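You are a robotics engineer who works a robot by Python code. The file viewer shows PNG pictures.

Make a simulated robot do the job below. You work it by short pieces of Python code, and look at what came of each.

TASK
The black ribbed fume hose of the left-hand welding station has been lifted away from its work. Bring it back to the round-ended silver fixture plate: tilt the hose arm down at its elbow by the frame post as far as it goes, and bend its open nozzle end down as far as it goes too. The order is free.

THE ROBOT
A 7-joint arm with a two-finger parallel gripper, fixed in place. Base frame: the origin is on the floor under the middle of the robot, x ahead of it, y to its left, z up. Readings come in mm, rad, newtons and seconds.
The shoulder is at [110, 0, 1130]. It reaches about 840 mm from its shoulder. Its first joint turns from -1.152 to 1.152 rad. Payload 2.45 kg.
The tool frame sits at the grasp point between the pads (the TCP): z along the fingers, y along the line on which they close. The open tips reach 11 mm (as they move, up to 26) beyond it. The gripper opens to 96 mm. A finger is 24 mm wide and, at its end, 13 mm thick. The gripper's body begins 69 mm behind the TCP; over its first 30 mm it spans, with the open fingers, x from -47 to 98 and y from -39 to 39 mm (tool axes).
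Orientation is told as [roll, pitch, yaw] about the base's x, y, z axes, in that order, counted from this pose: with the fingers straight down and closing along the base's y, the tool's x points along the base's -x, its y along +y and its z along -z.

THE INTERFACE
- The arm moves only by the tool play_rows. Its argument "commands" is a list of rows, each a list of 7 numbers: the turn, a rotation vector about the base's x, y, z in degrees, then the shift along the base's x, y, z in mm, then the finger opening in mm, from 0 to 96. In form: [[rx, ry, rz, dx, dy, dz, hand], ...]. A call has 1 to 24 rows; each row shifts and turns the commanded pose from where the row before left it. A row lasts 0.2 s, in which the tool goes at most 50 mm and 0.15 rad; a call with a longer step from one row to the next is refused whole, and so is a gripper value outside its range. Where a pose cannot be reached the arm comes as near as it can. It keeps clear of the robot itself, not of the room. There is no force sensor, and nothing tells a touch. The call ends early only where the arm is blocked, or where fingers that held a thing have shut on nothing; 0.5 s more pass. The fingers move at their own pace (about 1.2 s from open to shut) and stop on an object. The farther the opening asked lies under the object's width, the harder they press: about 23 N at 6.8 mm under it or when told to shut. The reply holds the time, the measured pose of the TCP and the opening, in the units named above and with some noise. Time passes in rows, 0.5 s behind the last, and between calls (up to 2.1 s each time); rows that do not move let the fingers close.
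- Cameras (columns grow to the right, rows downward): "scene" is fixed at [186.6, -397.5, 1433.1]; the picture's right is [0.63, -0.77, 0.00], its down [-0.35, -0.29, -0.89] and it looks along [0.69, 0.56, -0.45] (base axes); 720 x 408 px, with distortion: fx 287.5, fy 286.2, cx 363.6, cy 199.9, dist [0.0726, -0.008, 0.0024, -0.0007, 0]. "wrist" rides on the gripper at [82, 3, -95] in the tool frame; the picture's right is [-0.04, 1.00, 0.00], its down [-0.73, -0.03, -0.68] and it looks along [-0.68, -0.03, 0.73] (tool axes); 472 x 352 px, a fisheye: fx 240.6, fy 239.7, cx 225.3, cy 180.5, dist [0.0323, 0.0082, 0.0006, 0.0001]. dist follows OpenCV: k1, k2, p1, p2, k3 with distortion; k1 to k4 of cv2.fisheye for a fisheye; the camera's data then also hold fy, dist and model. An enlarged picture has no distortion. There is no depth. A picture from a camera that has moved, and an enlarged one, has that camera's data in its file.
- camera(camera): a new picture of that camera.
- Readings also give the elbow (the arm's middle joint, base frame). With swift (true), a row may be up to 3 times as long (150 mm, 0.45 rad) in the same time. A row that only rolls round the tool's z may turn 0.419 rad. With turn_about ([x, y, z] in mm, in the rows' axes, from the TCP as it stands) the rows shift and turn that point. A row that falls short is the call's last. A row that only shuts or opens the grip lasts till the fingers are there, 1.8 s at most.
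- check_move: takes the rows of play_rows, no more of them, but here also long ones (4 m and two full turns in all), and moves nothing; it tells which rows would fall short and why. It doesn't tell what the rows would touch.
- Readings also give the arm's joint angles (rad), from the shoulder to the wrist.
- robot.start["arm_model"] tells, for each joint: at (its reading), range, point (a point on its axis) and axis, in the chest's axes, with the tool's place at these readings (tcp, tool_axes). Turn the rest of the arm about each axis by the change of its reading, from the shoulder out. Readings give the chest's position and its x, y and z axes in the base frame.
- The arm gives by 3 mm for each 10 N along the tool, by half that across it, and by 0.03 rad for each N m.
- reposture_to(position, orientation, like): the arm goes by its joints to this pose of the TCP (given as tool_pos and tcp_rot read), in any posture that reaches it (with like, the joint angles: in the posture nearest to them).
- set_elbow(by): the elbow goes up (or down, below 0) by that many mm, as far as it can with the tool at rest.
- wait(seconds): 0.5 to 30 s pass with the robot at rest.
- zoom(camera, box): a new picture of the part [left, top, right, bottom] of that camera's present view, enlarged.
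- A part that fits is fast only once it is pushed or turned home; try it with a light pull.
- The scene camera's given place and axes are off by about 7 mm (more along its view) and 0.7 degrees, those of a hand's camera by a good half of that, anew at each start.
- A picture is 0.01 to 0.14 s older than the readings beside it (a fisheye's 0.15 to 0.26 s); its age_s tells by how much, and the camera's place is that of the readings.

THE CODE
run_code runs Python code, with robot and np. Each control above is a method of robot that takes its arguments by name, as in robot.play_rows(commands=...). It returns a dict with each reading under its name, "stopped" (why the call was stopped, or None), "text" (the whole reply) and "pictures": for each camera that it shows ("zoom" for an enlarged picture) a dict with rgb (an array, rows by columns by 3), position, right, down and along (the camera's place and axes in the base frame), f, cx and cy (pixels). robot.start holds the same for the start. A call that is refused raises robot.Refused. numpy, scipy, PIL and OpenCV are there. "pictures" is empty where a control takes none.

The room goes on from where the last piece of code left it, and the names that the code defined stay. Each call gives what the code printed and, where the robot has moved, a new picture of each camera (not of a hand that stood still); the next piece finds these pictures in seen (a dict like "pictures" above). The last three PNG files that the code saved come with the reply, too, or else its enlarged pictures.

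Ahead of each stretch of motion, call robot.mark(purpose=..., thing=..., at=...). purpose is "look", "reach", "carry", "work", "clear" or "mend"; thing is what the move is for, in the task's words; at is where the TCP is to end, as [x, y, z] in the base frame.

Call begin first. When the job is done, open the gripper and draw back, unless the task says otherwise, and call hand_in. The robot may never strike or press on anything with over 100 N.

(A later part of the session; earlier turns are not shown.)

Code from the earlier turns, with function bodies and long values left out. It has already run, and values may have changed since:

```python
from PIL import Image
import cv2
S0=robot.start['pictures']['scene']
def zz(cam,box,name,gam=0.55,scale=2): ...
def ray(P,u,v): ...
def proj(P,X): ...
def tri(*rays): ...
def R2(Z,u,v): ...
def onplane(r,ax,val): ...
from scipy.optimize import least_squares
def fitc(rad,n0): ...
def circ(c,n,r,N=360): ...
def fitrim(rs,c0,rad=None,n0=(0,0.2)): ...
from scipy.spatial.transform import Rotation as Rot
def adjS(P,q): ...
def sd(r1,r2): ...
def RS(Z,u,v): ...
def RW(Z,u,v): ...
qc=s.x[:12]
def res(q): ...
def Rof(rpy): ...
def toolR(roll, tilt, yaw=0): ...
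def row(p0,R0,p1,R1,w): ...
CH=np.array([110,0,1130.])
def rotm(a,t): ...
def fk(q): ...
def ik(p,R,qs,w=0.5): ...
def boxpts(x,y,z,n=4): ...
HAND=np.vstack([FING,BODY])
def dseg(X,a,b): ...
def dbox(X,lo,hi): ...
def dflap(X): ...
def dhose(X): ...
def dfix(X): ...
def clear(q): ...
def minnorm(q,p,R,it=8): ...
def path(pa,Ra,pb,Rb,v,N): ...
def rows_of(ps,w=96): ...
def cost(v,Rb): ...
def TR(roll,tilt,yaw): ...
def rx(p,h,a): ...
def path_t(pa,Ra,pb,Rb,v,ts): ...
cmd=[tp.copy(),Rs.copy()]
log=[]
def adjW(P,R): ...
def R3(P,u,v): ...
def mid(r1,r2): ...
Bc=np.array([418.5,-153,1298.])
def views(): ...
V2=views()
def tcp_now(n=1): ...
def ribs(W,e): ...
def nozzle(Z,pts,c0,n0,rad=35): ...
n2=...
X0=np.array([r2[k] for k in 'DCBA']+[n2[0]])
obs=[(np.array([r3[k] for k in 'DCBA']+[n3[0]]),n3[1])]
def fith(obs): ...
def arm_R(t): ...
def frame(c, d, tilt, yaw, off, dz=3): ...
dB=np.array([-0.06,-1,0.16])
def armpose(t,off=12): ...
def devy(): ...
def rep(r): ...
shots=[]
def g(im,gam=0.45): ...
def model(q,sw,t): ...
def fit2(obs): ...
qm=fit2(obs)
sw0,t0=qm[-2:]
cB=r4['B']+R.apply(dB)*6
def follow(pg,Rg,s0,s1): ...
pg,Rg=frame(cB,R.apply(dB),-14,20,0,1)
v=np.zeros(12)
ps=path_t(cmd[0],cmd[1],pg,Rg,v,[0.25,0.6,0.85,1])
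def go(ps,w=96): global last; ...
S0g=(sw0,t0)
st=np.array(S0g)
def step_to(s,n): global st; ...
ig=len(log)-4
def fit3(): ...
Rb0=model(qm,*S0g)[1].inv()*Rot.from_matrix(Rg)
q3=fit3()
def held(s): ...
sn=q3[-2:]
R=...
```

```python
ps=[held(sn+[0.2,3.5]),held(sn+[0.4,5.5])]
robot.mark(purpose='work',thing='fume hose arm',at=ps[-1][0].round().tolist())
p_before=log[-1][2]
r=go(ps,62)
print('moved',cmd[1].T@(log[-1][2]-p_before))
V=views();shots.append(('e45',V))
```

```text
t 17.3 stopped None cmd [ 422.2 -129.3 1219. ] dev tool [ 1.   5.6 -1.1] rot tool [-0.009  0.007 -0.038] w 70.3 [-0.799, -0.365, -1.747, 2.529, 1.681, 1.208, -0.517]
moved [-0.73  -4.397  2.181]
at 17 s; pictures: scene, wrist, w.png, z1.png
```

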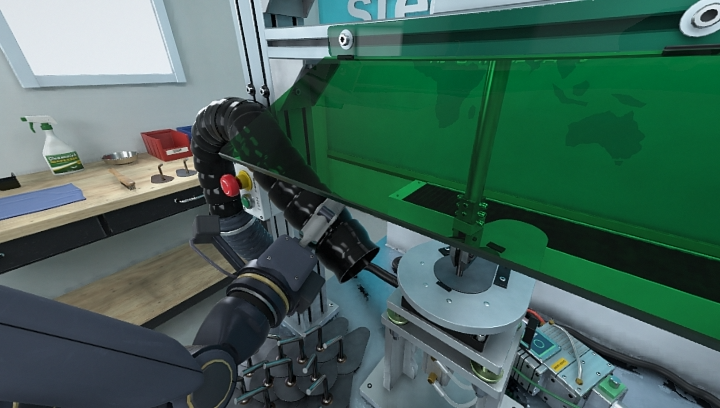

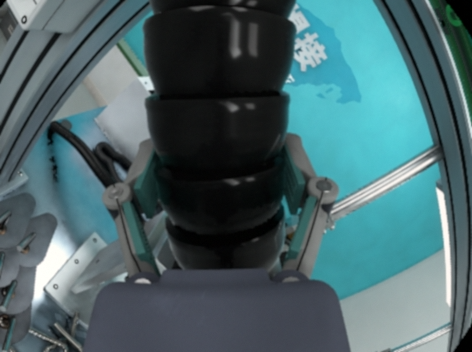

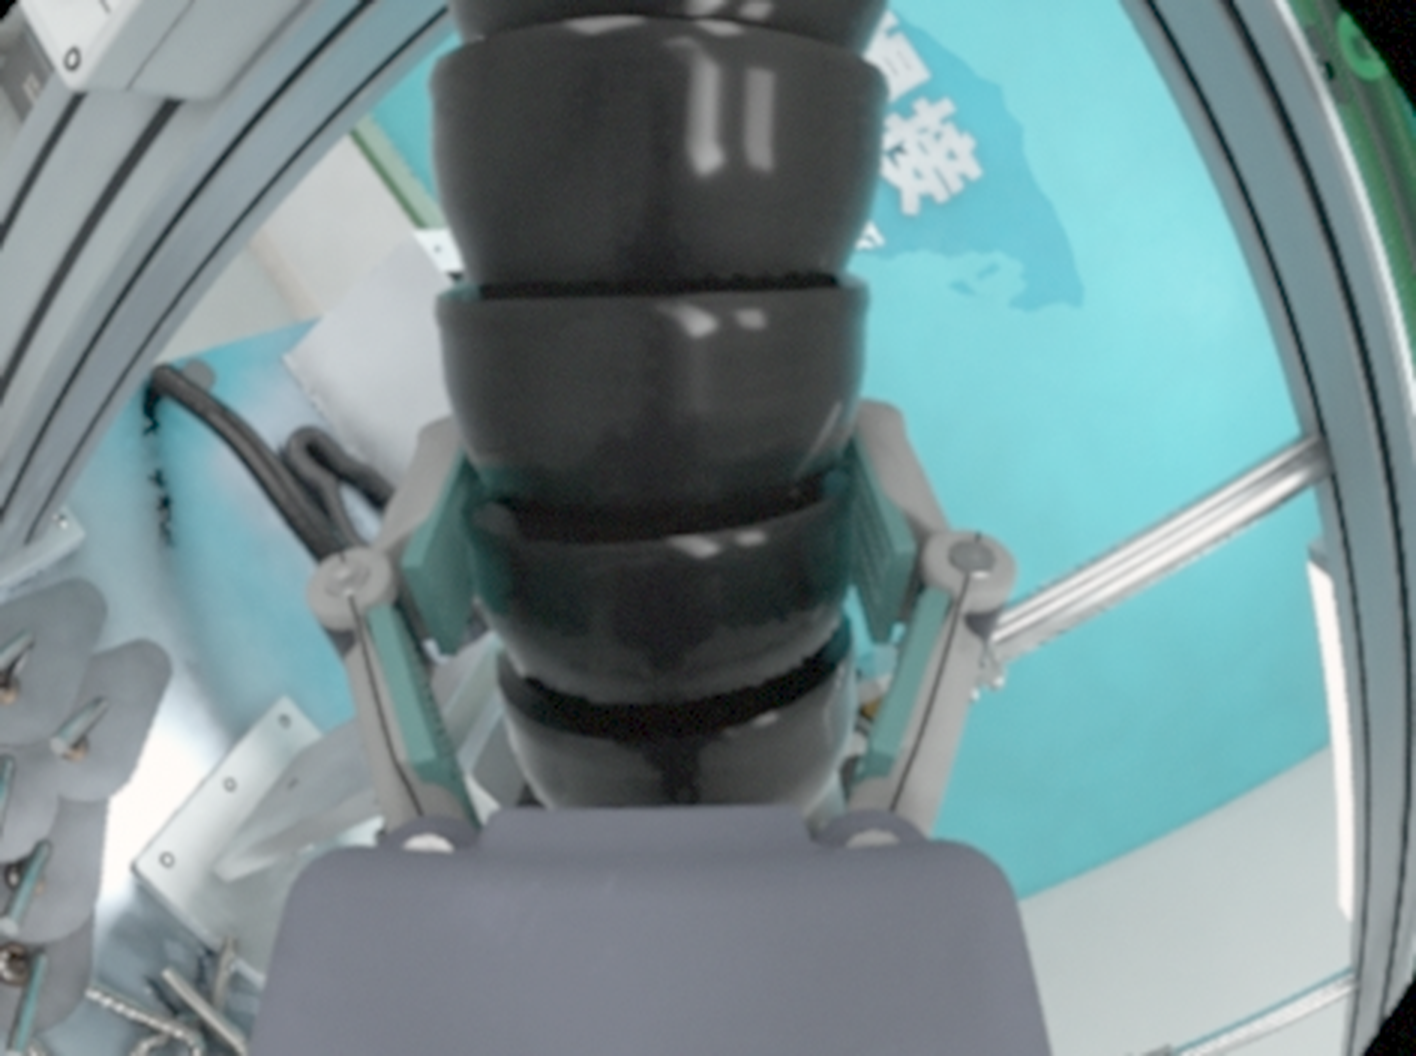

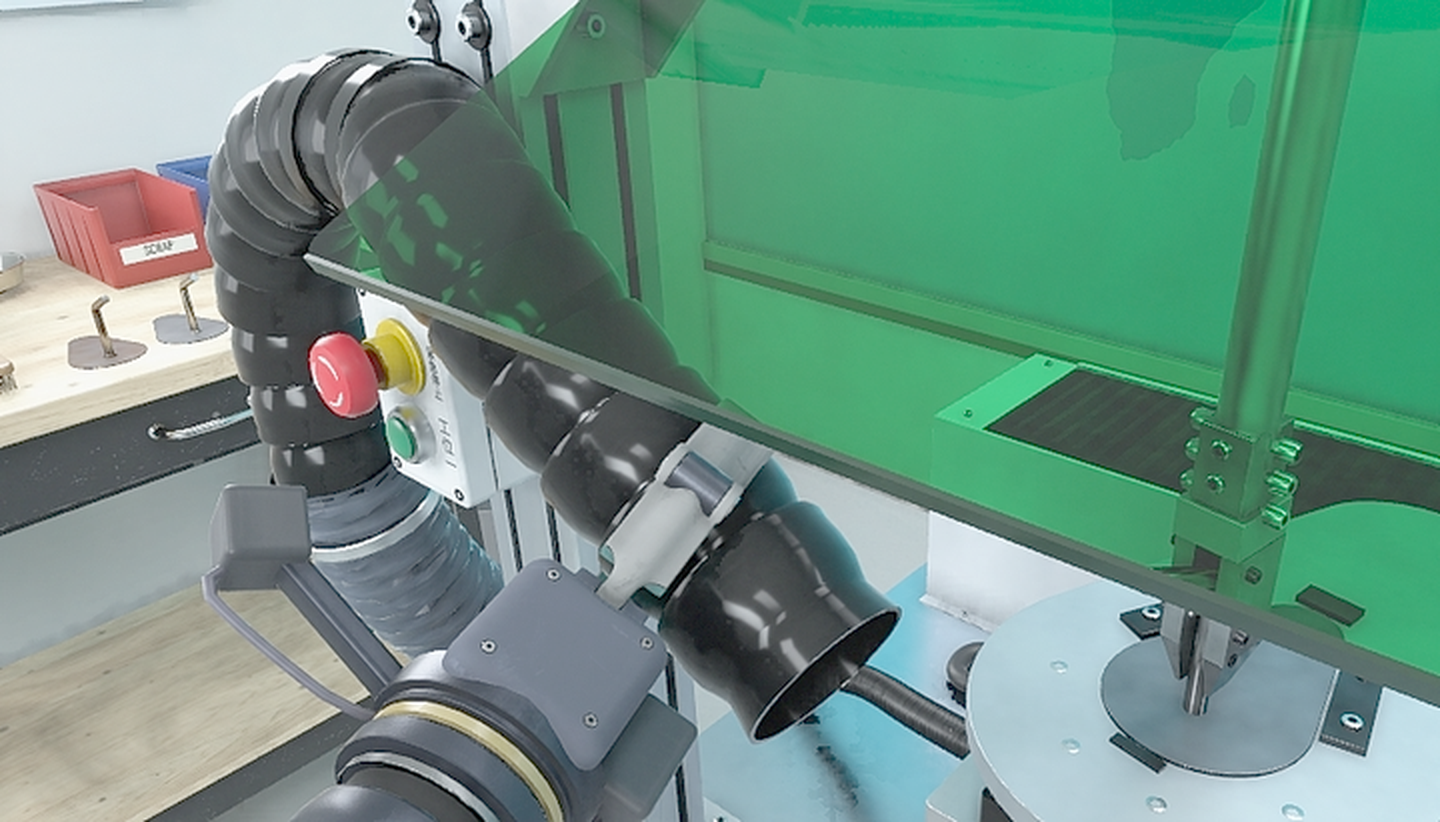

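```python
V6=shots[-1][1]
r6=ribs(V6[0],{'D':[(431,78),(887,80)],'C':[(436,298),(869,285)],'B':[(468,512),(852,480)],'A':[(497,672),(853,637)]})
n6=nozzle(V6[1],[(895,607),(901,615),(888,645),(850,686),(805,721),(765,740),(752,737),(762,712),(800,670),(845,631),(875,613)],[420,-204,1186],[0,-0.45])
for t in (40,41,42):
    f,R=model(q3,-0.5,t);print(t,f(X0).round(1).tolist(),R.apply(n2[1]))
Y5=zz('scene',[290,195,400,295],'z2.png',gam=0.45)
```

```text
D [ 422.7  -68.4 1272.5]
C [ 424.5  -97.  1249.7]
B [ 428.  -128.9 1226.9]
A [ 423.7 -157.6 1210.2]
nozzle [ 430.5 -196.4 1178.1] [ -5.8 -25.2] 1.17
40 [[422.2, -67.5, 1269.7], [422.4, -98.2, 1247.9], [420.3, -130.6, 1226.4], [417.7, -162.2, 1210.1], [417.9, -204.6, 1189.6]] [-0.062 -0.919 -0.39 ]
41 [[422.3, -67.2, 1269.2], [422.6, -97.5, 1247.0], [420.5, -129.6, 1224.8], [417.9, -160.9, 1208.0], [418.3, -202.9, 1186.8]] [-0.061 -0.912 -0.406]
42 [[422.3, -66.9, 1268.8], [422.7, -96.8, 1246.0], [420.7, -128.5, 1223.3], [418.2, -159.6, 1205.9], [418.6, -201.2, 1184.0]] [-0.059 -0.905 -0.422]
z2.png {'position': array([ 186.2, -397.7, 1433. ]), 'right': array([ 0.633, -0.774,  0.   ]), 'down': array([-0.349, -0.285, -0.893]), 'along': array([ 0.691,  0.565, -0.451]), 'f': 1188.9, 'cx': 436.1, 'cy': 20.5, 'age_s': 0.021} (411, 720, 3)
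at 17 s; pictures: z2.png
```

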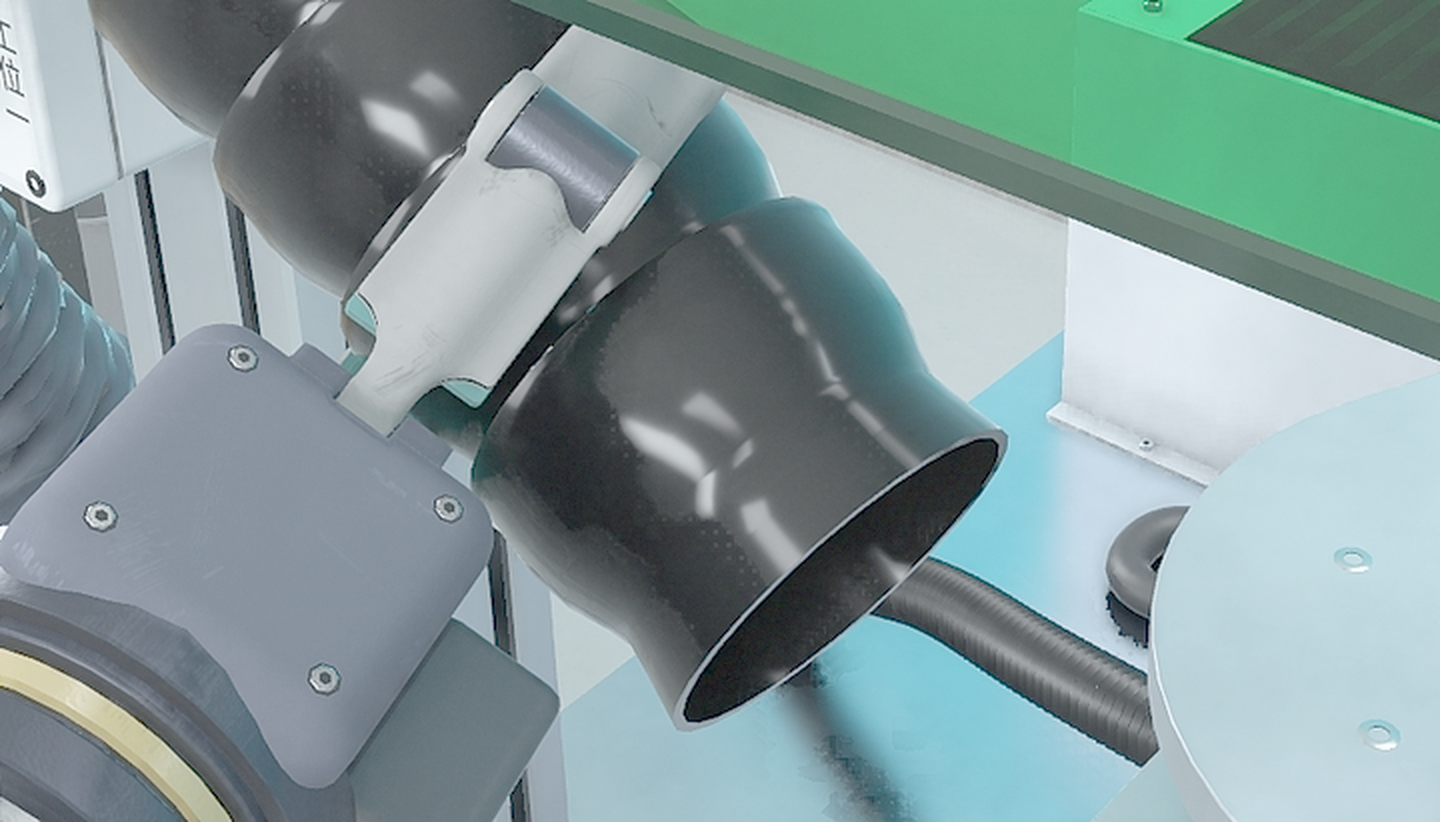

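```python
Y5a=adjS(Y5,qc[:6])
for rad in (33.5,34,35): n6=nozzle(Y5a,[(1000,430),(1007,445),(985,490),(930,556),(870,616),(800,672),(740,712),(690,730),(674,715),(700,665),(760,598),(830,530),(900,474),(960,440)],[420,-204,1186],[0,-0.45],rad)
dN=np.array([-0.07,-0.905,-0.42]);dN/=np.linalg.norm(dN);cN=np.array([421.5,-202,1185])-12*dN
aN=np.array([1,-0.12,0.]);aN/=np.linalg.norm(aN)
def about(p,R,h,a,t):
    D=Rot.from_rotvec(a*np.radians(t));return D.apply(p-h)+h,D.as_matrix()@R
hA=np.array([422,-163,1205.]);hB=np.array([423,-132,1223.]);hC=np.array([423,-100,1245.])
for tl,yw in [(-10,18),(-14,18),(-18,15),(-22,15)]:
    pn_,Rn_=frame(cN,dN,tl,yw,0,1)
    for nm,h in (('A',hA),('B',hB),('C',hC)):
        ps=[tuple(cmd),(pn_,Rn_)]+[about(pn_,Rn_,h,aN,t) for t in (10,20,30,40,50)]
        print(tl,yw,nm,[int(np.linalg.norm(p-216.6*R_[:,2]-CH)) for p,R_ in ps],min(dfix(p+HAND@R_.T).min() for p,R_ in ps).round(),min(dflap(p+HAND@R_.T).min() for p,R_ in ps).round(),robot.check_move(commands=rows_of(ps))['text'][:90])
```

```text
nozzle [ 414.2 -209.1 1194.5] [ -4.2 -26.3] 0.85
nozzle [ 417.5 -206.3 1190.9] [ -4.2 -26.3] 0.86
nozzle [ 424.2 -200.8 1183.8] [ -4.2 -26.3] 0.89
-10 18 A [238, 283, 277, 269, 260, 249, 237] 58.0 43.0 would fall short: row 3, 4, 5, 6 (row 3: the arm would meet the robot's body; short by 5.0
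-10 18 B [238, 283, 273, 261, 248, 234, 219] 57.0 43.0 would fall short: row 3, 4, 5, 6 (row 3: the arm would meet the robot's body; short by 11.
-10 18 C [238, 283, 268, 252, 236, 219, 202] 47.0 43.0 would fall short: row 3, 4, 5, 6 (row 3: the arm would meet the robot's body; short by 20.
-14 18 A [238, 293, 288, 280, 272, 261, 250] 61.0 43.0 would fall short: row 4, 5, 6 (row 4: the arm would meet the robot's body; short by 7.0 mm
-14 18 B [238, 293, 283, 272, 260, 246, 231] 55.0 43.0 would fall short: row 3, 4, 5, 6 (row 3: the arm would meet the robot's body; short by 9.0
-14 18 C [238, 293, 279, 263, 247, 230, 213] 46.0 43.0 would fall short: row 3, 4, 5, 6 (row 3: the arm would meet the robot's body; short by 14.
-18 15 A [238, 296, 292, 286, 279, 270, 260] 65.0 43.0 would fall short: row 4, 5, 6 (row 4: the arm would meet the robot's body; short by 2.0 mm
-18 15 B [238, 296, 288, 278, 266, 254, 240] 53.0 43.0 would fall short: row 4, 5, 6 (row 4: the arm would meet the robot's body; short by 8.0 mm
-18 15 C [238, 296, 283, 268, 253, 236, 219] 44.0 43.0 would fall short: row 3, 4, 5, 6 (row 3: the arm would meet the robot's body; short by 4.0
-22 15 A [238, 308, 304, 299, 292, 284, 274] 68.0 43.0 would fall short: row 4, 5, 6 (row 4: the arm would meet the robot's body; short by 3.0 mm
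-22 15 B [238, 308, 300, 290, 279, 267, 253] 52.0 43.0 would fall short: row 4, 5, 6 (row 4: the arm would meet the robot's body; short by 8.0 mm
-22 15 C [238, 308, 295, 281, 265, 249, 232] 44.0 43.0 would fall short: row 4, 5, 6 (row 4: the arm would meet the robot's body; short by 17.0 m
at 17 s; pictures: scene, wrist
```

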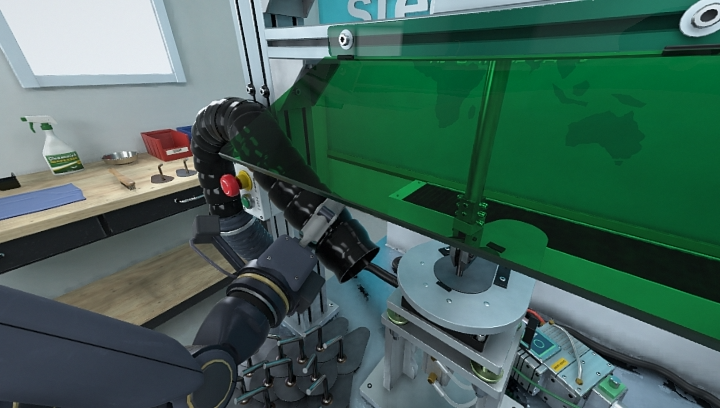

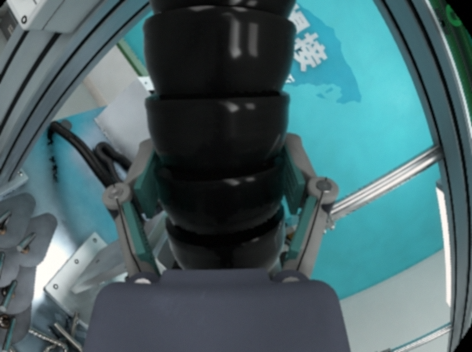

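```python
for tl,yw in [(-14,18),(-14,8),(-20,5),(-20,-5),(-26,0),(-26,-10),(-14,-10),(-20,-15)]:
    pn_,Rn_=frame(cN,dN,tl,yw,0,1)
    for nm,h in (('A',hA),('B',hB)):
        ps=[tuple(cmd),(pn_,Rn_)]+[about(pn_,Rn_,h,aN,t) for t in (10,20,30,40,50)]
        print(tl,yw,nm,[int(np.linalg.norm(p-216.6*R_[:,2]-CH)) for p,R_ in ps],[(p-216.6*R_[:,2]).astype(int).tolist() for p,R_ in ps[1::2]],robot.check_move(commands=rows_of(ps))['text'])
```

```text
-14 18 A [238, 293, 288, 280, 272, 261, 250] [[219, -259, 1212], [219, -255, 1171], [221, -236, 1133]] would fall short: row 4, 5, 6 (row 4: the arm would meet the robot's body; short by 7.0 mm and 0.227 rad; another posture of the arm reaches the last pose)
-14 18 B [238, 293, 283, 272, 260, 246, 231] [[219, -259, 1212], [220, -247, 1161], [224, -218, 1118]] would fall short: row 3, 4, 5, 6 (row 3: the arm would meet the robot's body; short by 9.0 mm and 0.122 rad; another posture of the arm reaches the last pose)
-14 8 A [238, 268, 265, 261, 255, 248, 240] [[213, -226, 1230], [213, -230, 1198], [214, -222, 1167]] would fall short: row 6 (row 6: the arm would meet the robot's body; short by 3.0 mm and 0.07 rad; another posture of the arm reaches the last pose)
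-14 8 B [238, 268, 261, 252, 242, 231, 218] [[213, -226, 1230], [214, -222, 1189], [216, -203, 1152]] would fall short: row 5, 6 (row 5: the arm would meet the robot's body; short by 3.0 mm and 0.052 rad; no clear posture reaches the last pose from here; it does with the tool turned by [-0.035, 0.07, 0.244] rad about the base axes)
-20 5 A [238, 280, 279, 277, 273, 267, 260] [[219, -226, 1254], [218, -237, 1222], [218, -237, 1187]] every row is in reach
-20 5 B [238, 280, 274, 267, 258, 248, 237] [[219, -226, 1254], [219, -229, 1212], [220, -219, 1171]] would fall short: row 6 (row 6: the arm would meet the robot's body; short by 5.0 mm and 0.07 rad; another posture of the arm reaches the last pose)
-20 -5 A [238, 263, 265, 266, 265, 263, 259] [[222, -192, 1270], [220, -211, 1248], [218, -221, 1221]] every row is in reach
-20 -5 B [238, 263, 260, 256, 250, 243, 235] [[222, -192, 1270], [220, -203, 1239], [221, -203, 1205]] every row is in reach
-26 0 A [238, 291, 292, 292, 290, 287, 281] [[229, -218, 1281], [226, -239, 1250], [225, -249, 1213]] every row is in reach
-26 0 B [238, 291, 287, 282, 275, 267, 258] [[229, -218, 1281], [227, -231, 1240], [227, -230, 1197]] every row is in reach
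-26 -10 A [238, 277, 281, 284, 285, 285, 283] [[234, -184, 1295], [231, -212, 1275], [228, -232, 1246]] every row is in reach
-26 -10 B [238, 277, 276, 274, 270, 265, 258] [[234, -184, 1295], [232, -204, 1265], [231, -213, 1230]] every row is in reach
-14 -10 A [238, 236, 239, 241, 242, 241, 240] [[219, -165, 1258], [217, -182, 1245], [216, -193, 1228]] every row is in reach
-14 -10 B [238, 236, 234, 231, 227, 221, 215] [[219, -165, 1258], [218, -174, 1236], [218, -174, 1212]] would fall short: row 4, 5, 6 (row 4: joint 4 at its end (1 is at the shoulder); short by 8.0 mm and 0.087 rad; no clear posture reaches the last pose from here; it does with the tool turned by [0.035, 0.07, 0.244] rad about the base axes)
-20 -15 A [238, 251, 256, 261, 263, 265, 265] [[231, -158, 1283], [227, -183, 1272], [225, -204, 1253]] every row is in reach
-20 -15 B [238, 251, 251, 250, 248, 245, 240] [[231, -158, 1283], [228, -175, 1263], [227, -185, 1238]] every row is in reach
at 17 s; pictures: scene, wrist
```

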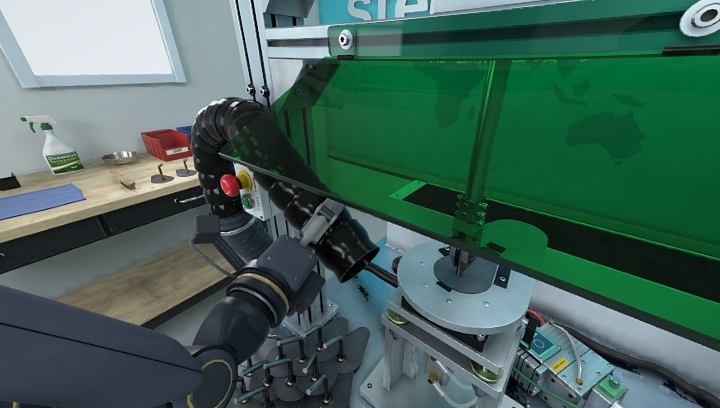

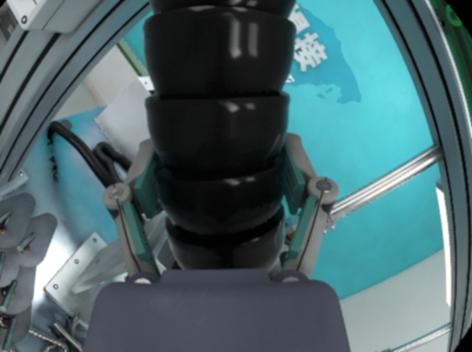

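```python
pN,RN=frame(cN,dN,-22,0,0,1)
HOSE=[(450,175,1150),(440,170,1260),(435,110,1315),(435,40,1315),(424,-38,1291),(423,-68,1271),(424,-97,1249),(425,-129,1226),(422,-159,1209),(421.5,-202,1185)]
v=np.zeros(12);v[:3]=0.09*cmd[1][:,1]
ps=path_t(cmd[0],cmd[1],pN,RN,v,[0.12,0.32,0.55,0.77,0.92,1])
cl=np.array([(dhose(p+HAND@R.T).min()+2.4,dflap(p+HAND@R.T).min(),dfix(p+HAND@R.T).min()) for p,R in [tuple(cmd)]+ps]);print(cl.round(1))
ok=all('every row' in robot.check_move(commands=rows_of([tuple(cmd)]+ps+[about(pN,RN,h,aN,t) for t in (10,20,30,40,48)]))['text'] for h in (hA,hB));print(ok)
if ok and cl[:,0].min()>4 and cl[:,1].min()>15:
    robot.mark(purpose='reach',thing='nozzle end of the fume hose',at=pN.round().tolist())
    r=go([(cmd[0].copy(),cmd[1].copy())]+ps,96)
    V7=views()
```

```text
[[ 4.9 43.2 75.5]
 [ 8.5 39.5 83.1]
 [11.7 38.  95.8]
 [12.5 36.8 83.3]
 [11.8 35.5 74.4]
 [11.3 35.5 70.4]
 [11.4 32.9 69.2]]
True
t 19.7 stopped None cmd [ 423.3 -191.  1189.7] dev tool [ 0.4  2.1 -0.3] rot tool [-0.001  0.002 -0.008] w 95.7 [-0.197, -0.209, -1.173, 2.391, 1.457, 0.831, -0.183]
at 20 s; pictures: scene, wrist, w.png, z1.png
```

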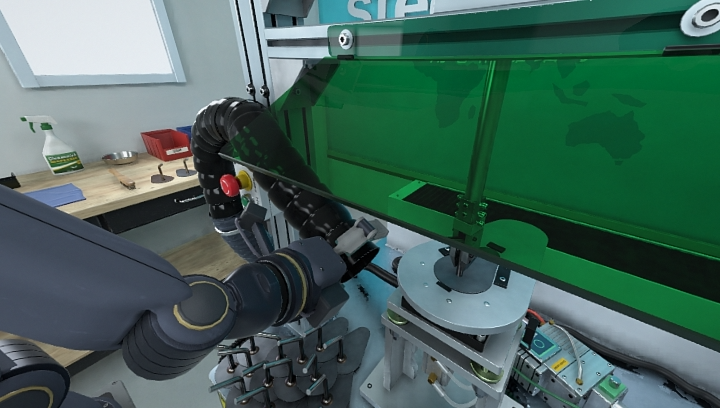

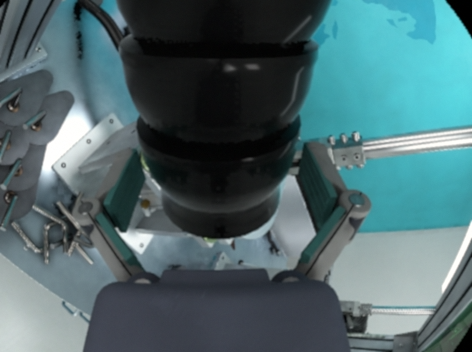

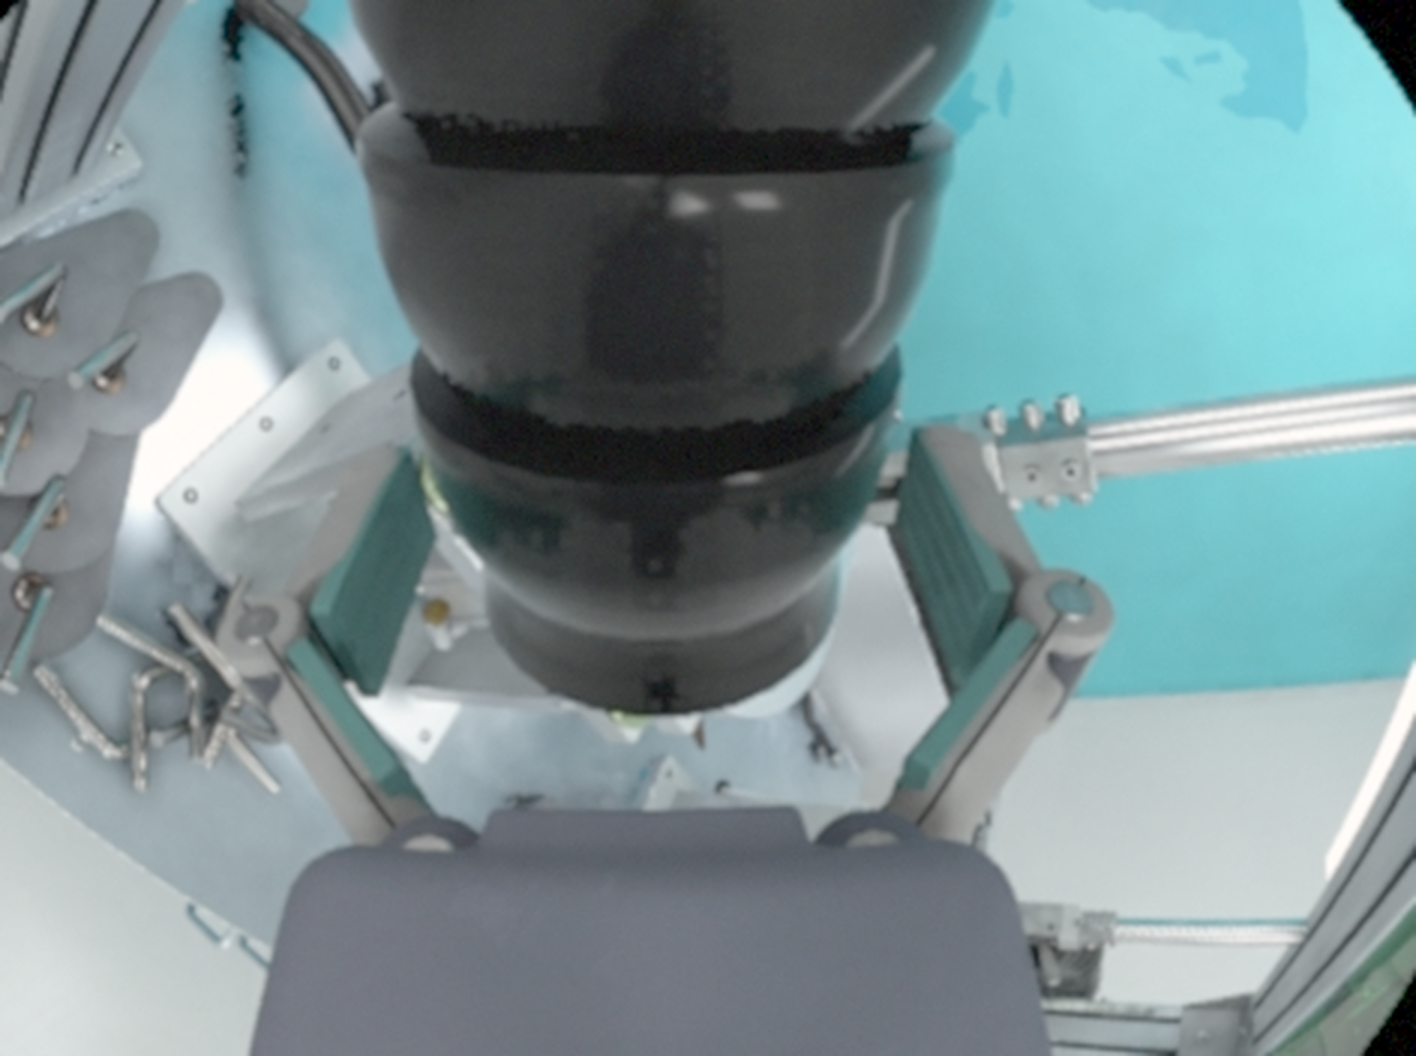

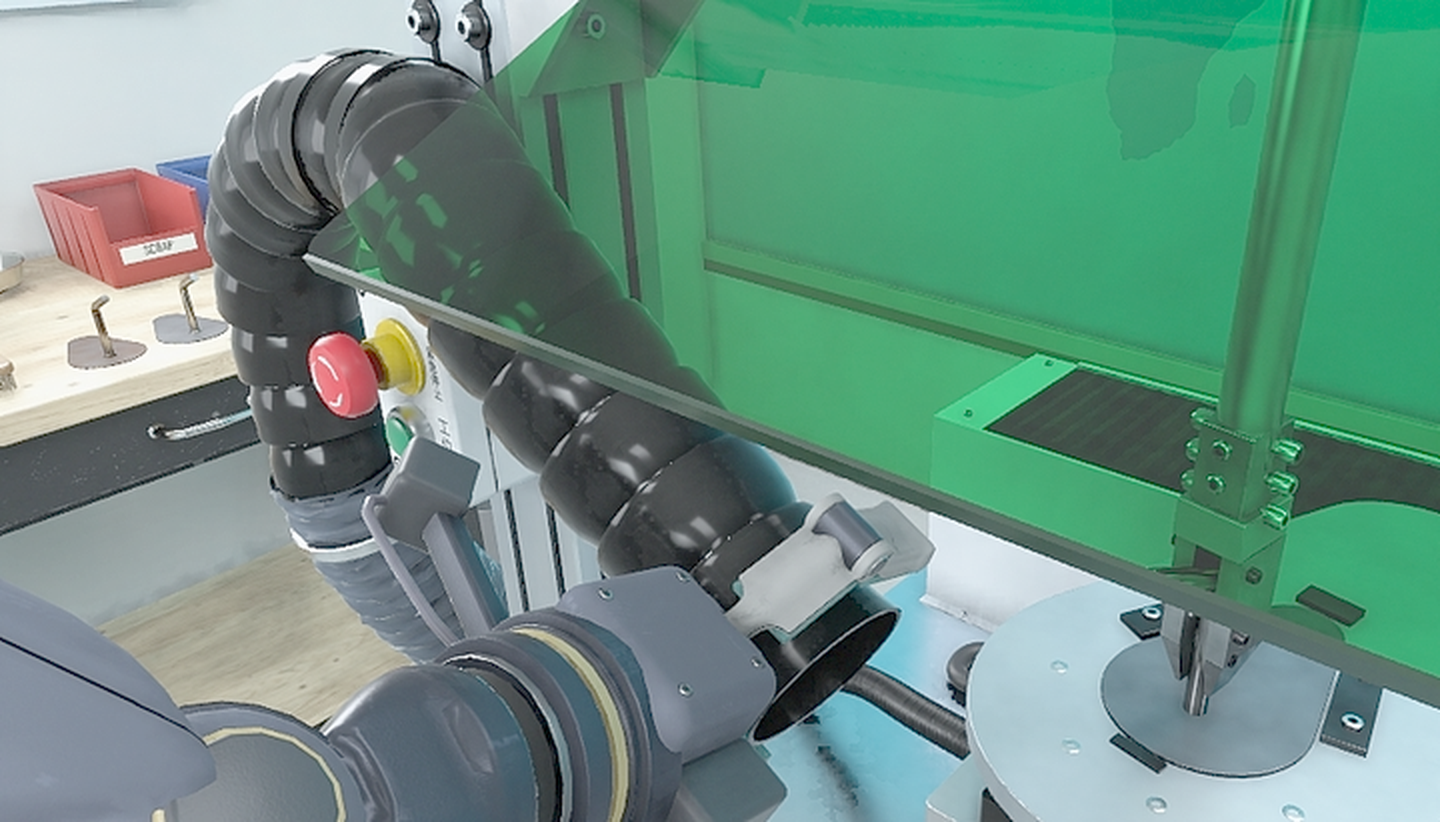

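```python
r7=ribs(V7[0],{'B':[(357,135),(954,137)],'A':[(411,380),(902,370)],'N':[(486,597),(838,585)]})
Wp=V7[0]['position'];r7['N']=Wp+(r7['N']-Wp)*34.3/35.65
for k in r7: print(k,r7[k].round(1),(cmd[1].T@(r7[k]-log[-1][2])).round(1))
xe=(cmd[1].T@(r7['N']-log[-1][2]))[0]
if -18<xe<-5:
    hM=(hA+hB)/2
    ps=[(pN,RN)]+[about(pN,RN,hM,aN,t) for t in (3,6,9)]
    robot.mark(purpose='work',thing='nozzle end of the fume hose',at=ps[-1][0].round().tolist())
    r=go(ps,58)
    V8=views()
```

```text
B [ 426.7 -130.4 1226.3]
A [ 424.5 -163.3 1208.7]
N [ 426.3 -211.8 1181.4]
B [ 426.7 -130.4 1226.3] [70.1  4.5 -3.9]
A [ 424.5 -163.3 1208.7] [32.8  2.7 -2.8]
N [ 423.1 -208.6 1184.8] [-18.3   1.    0.2]
at 20 s; pictures: none, as the robot has not moved
```

```python
pN=pN-7.5*RN[:,0]+1*RN[:,1]
hA=r7['A']+3*dN;hB=r7['B']+3*dN;hM=(hA+hB)/2
robot.mark(purpose='work',thing='nozzle end of the fume hose',at=about(pN,RN,hM,aN,9)[0].round().tolist())
ps=[(pN,RN),(pN,RN)]+[about(pN,RN,hM,aN,t) for t in (3,6,9)]
r=go(ps,[84,58,58,58,58])
V8=views()
```

```text
t 21.9 stopped None cmd [ 423.7 -193.2 1180.1] dev tool [ 1.5  7.7 -2.1] rot tool [-0.005  0.005 -0.046] w 71.4 [-0.237, 0.026, -1.372, 2.37, 1.546, 1.168, -0.166]
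at 22 s; pictures: scene, wrist, w.png, z1.png
```

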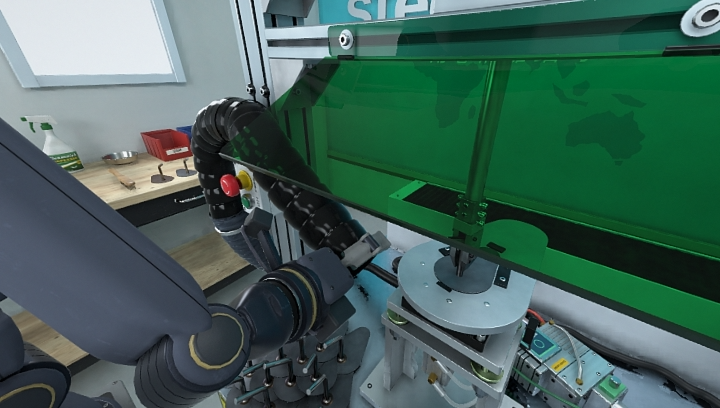

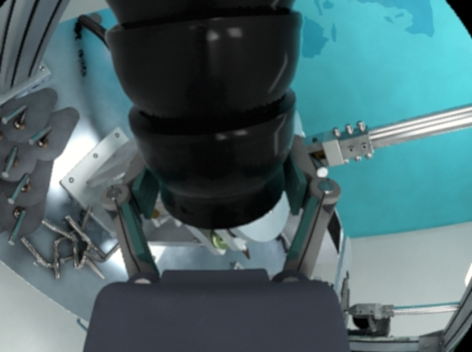

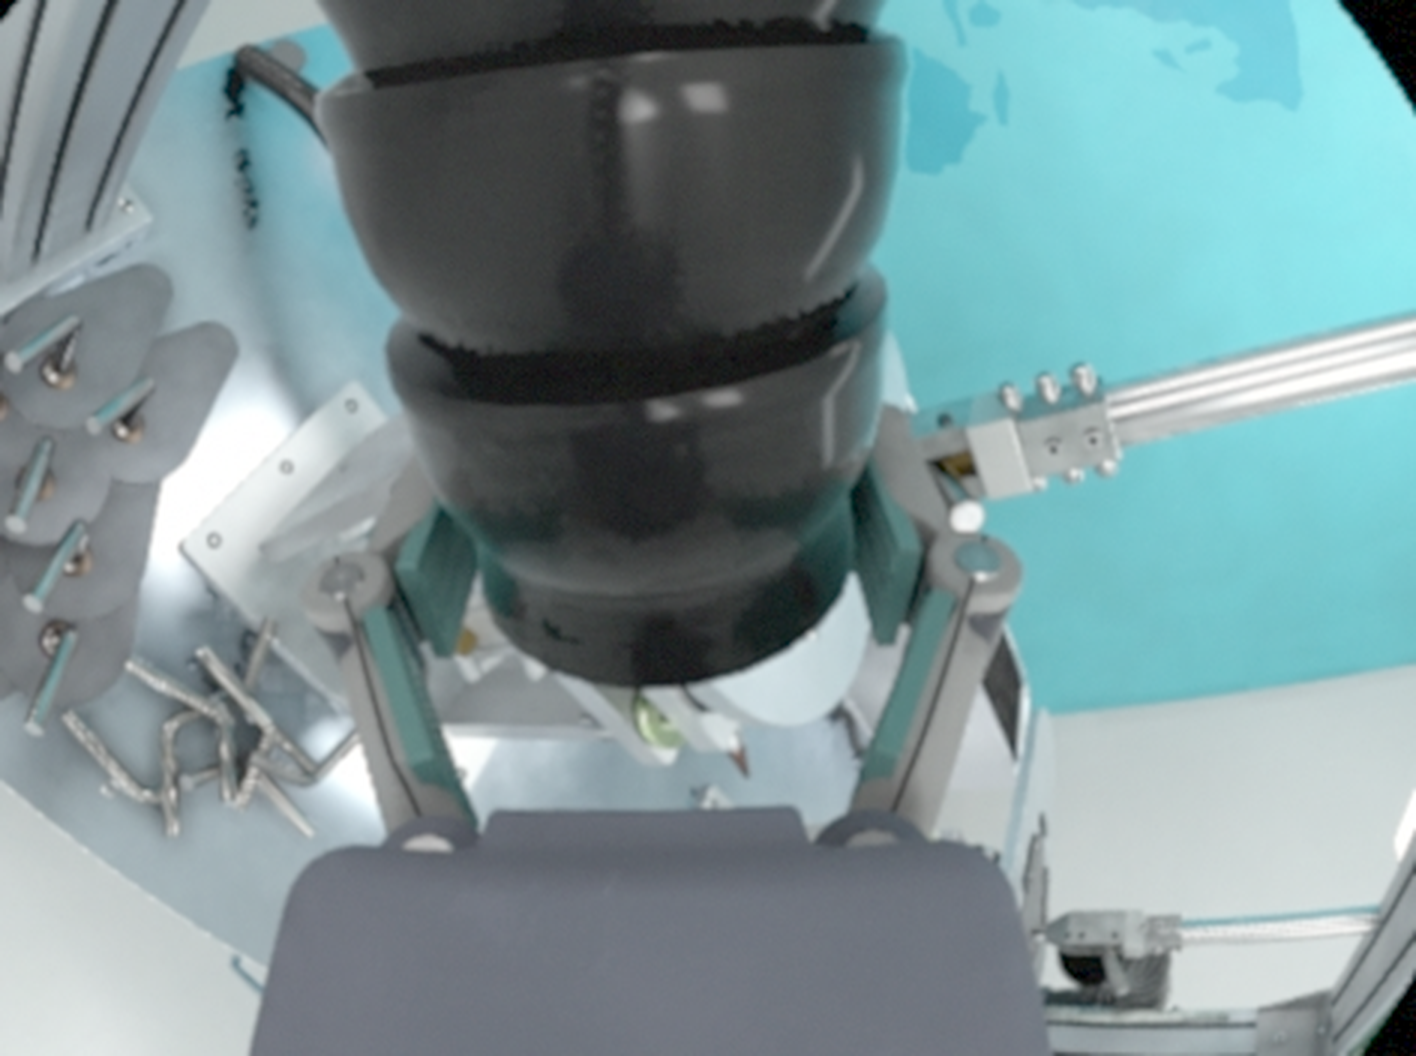

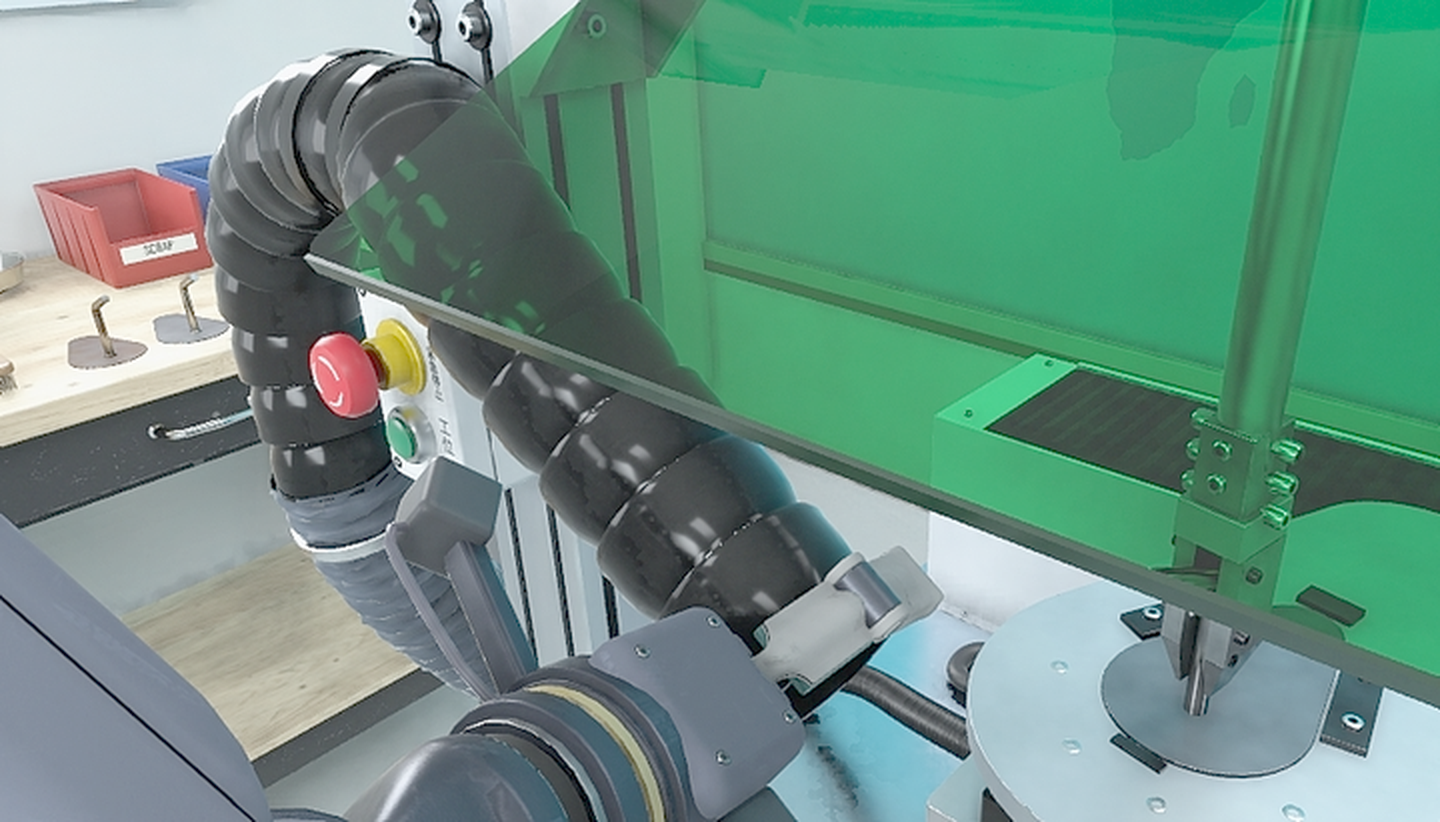

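```python
def ana(A,B,name,gam=0.45,crop=None,k=2):
    a=g(A['rgb'],gam).mean(2);b=g(B['rgb'],gam).mean(2);im=np.dstack([a,b,b]).astype(np.uint8)
    if crop: im=im[crop[1]:crop[3],crop[0]:crop[2]]
    Image.fromarray(cv2.resize(im,None,fx=k,fy=k,interpolation=cv2.INTER_CUBIC)).save(name)
ana(V7[1],V8[1],'c.png',crop=(100,10,500,390),k=3)
ana(V2[1],V8[1],'d.png',crop=(100,10,400,230),k=4)
r8=ribs(V8[0],{'B':[(317,103),(905,50)],'A':[(386,350),(888,292)],'N':[(478,570),(851,535)]})
Y6=zz('scene',[190,85,330,205],'z2.png',gam=0.4)
```

```text
B [ 425.7 -129.4 1227. ]
A [ 423.9 -161.1 1208.8]
N [ 426.2 -205.4 1181.3]
z2.png {'position': array([ 186.2, -397.3, 1433.1]), 'right': array([ 0.633, -0.774,  0.   ]), 'down': array([-0.349, -0.285, -0.892]), 'along': array([ 0.691,  0.565, -0.451]), 'f': 990.2, 'cx': 708.7, 'cy': 393.7, 'age_s': 0.036} (411, 720, 3)
at 22 s; pictures: c.png, d.png, z2.png
```

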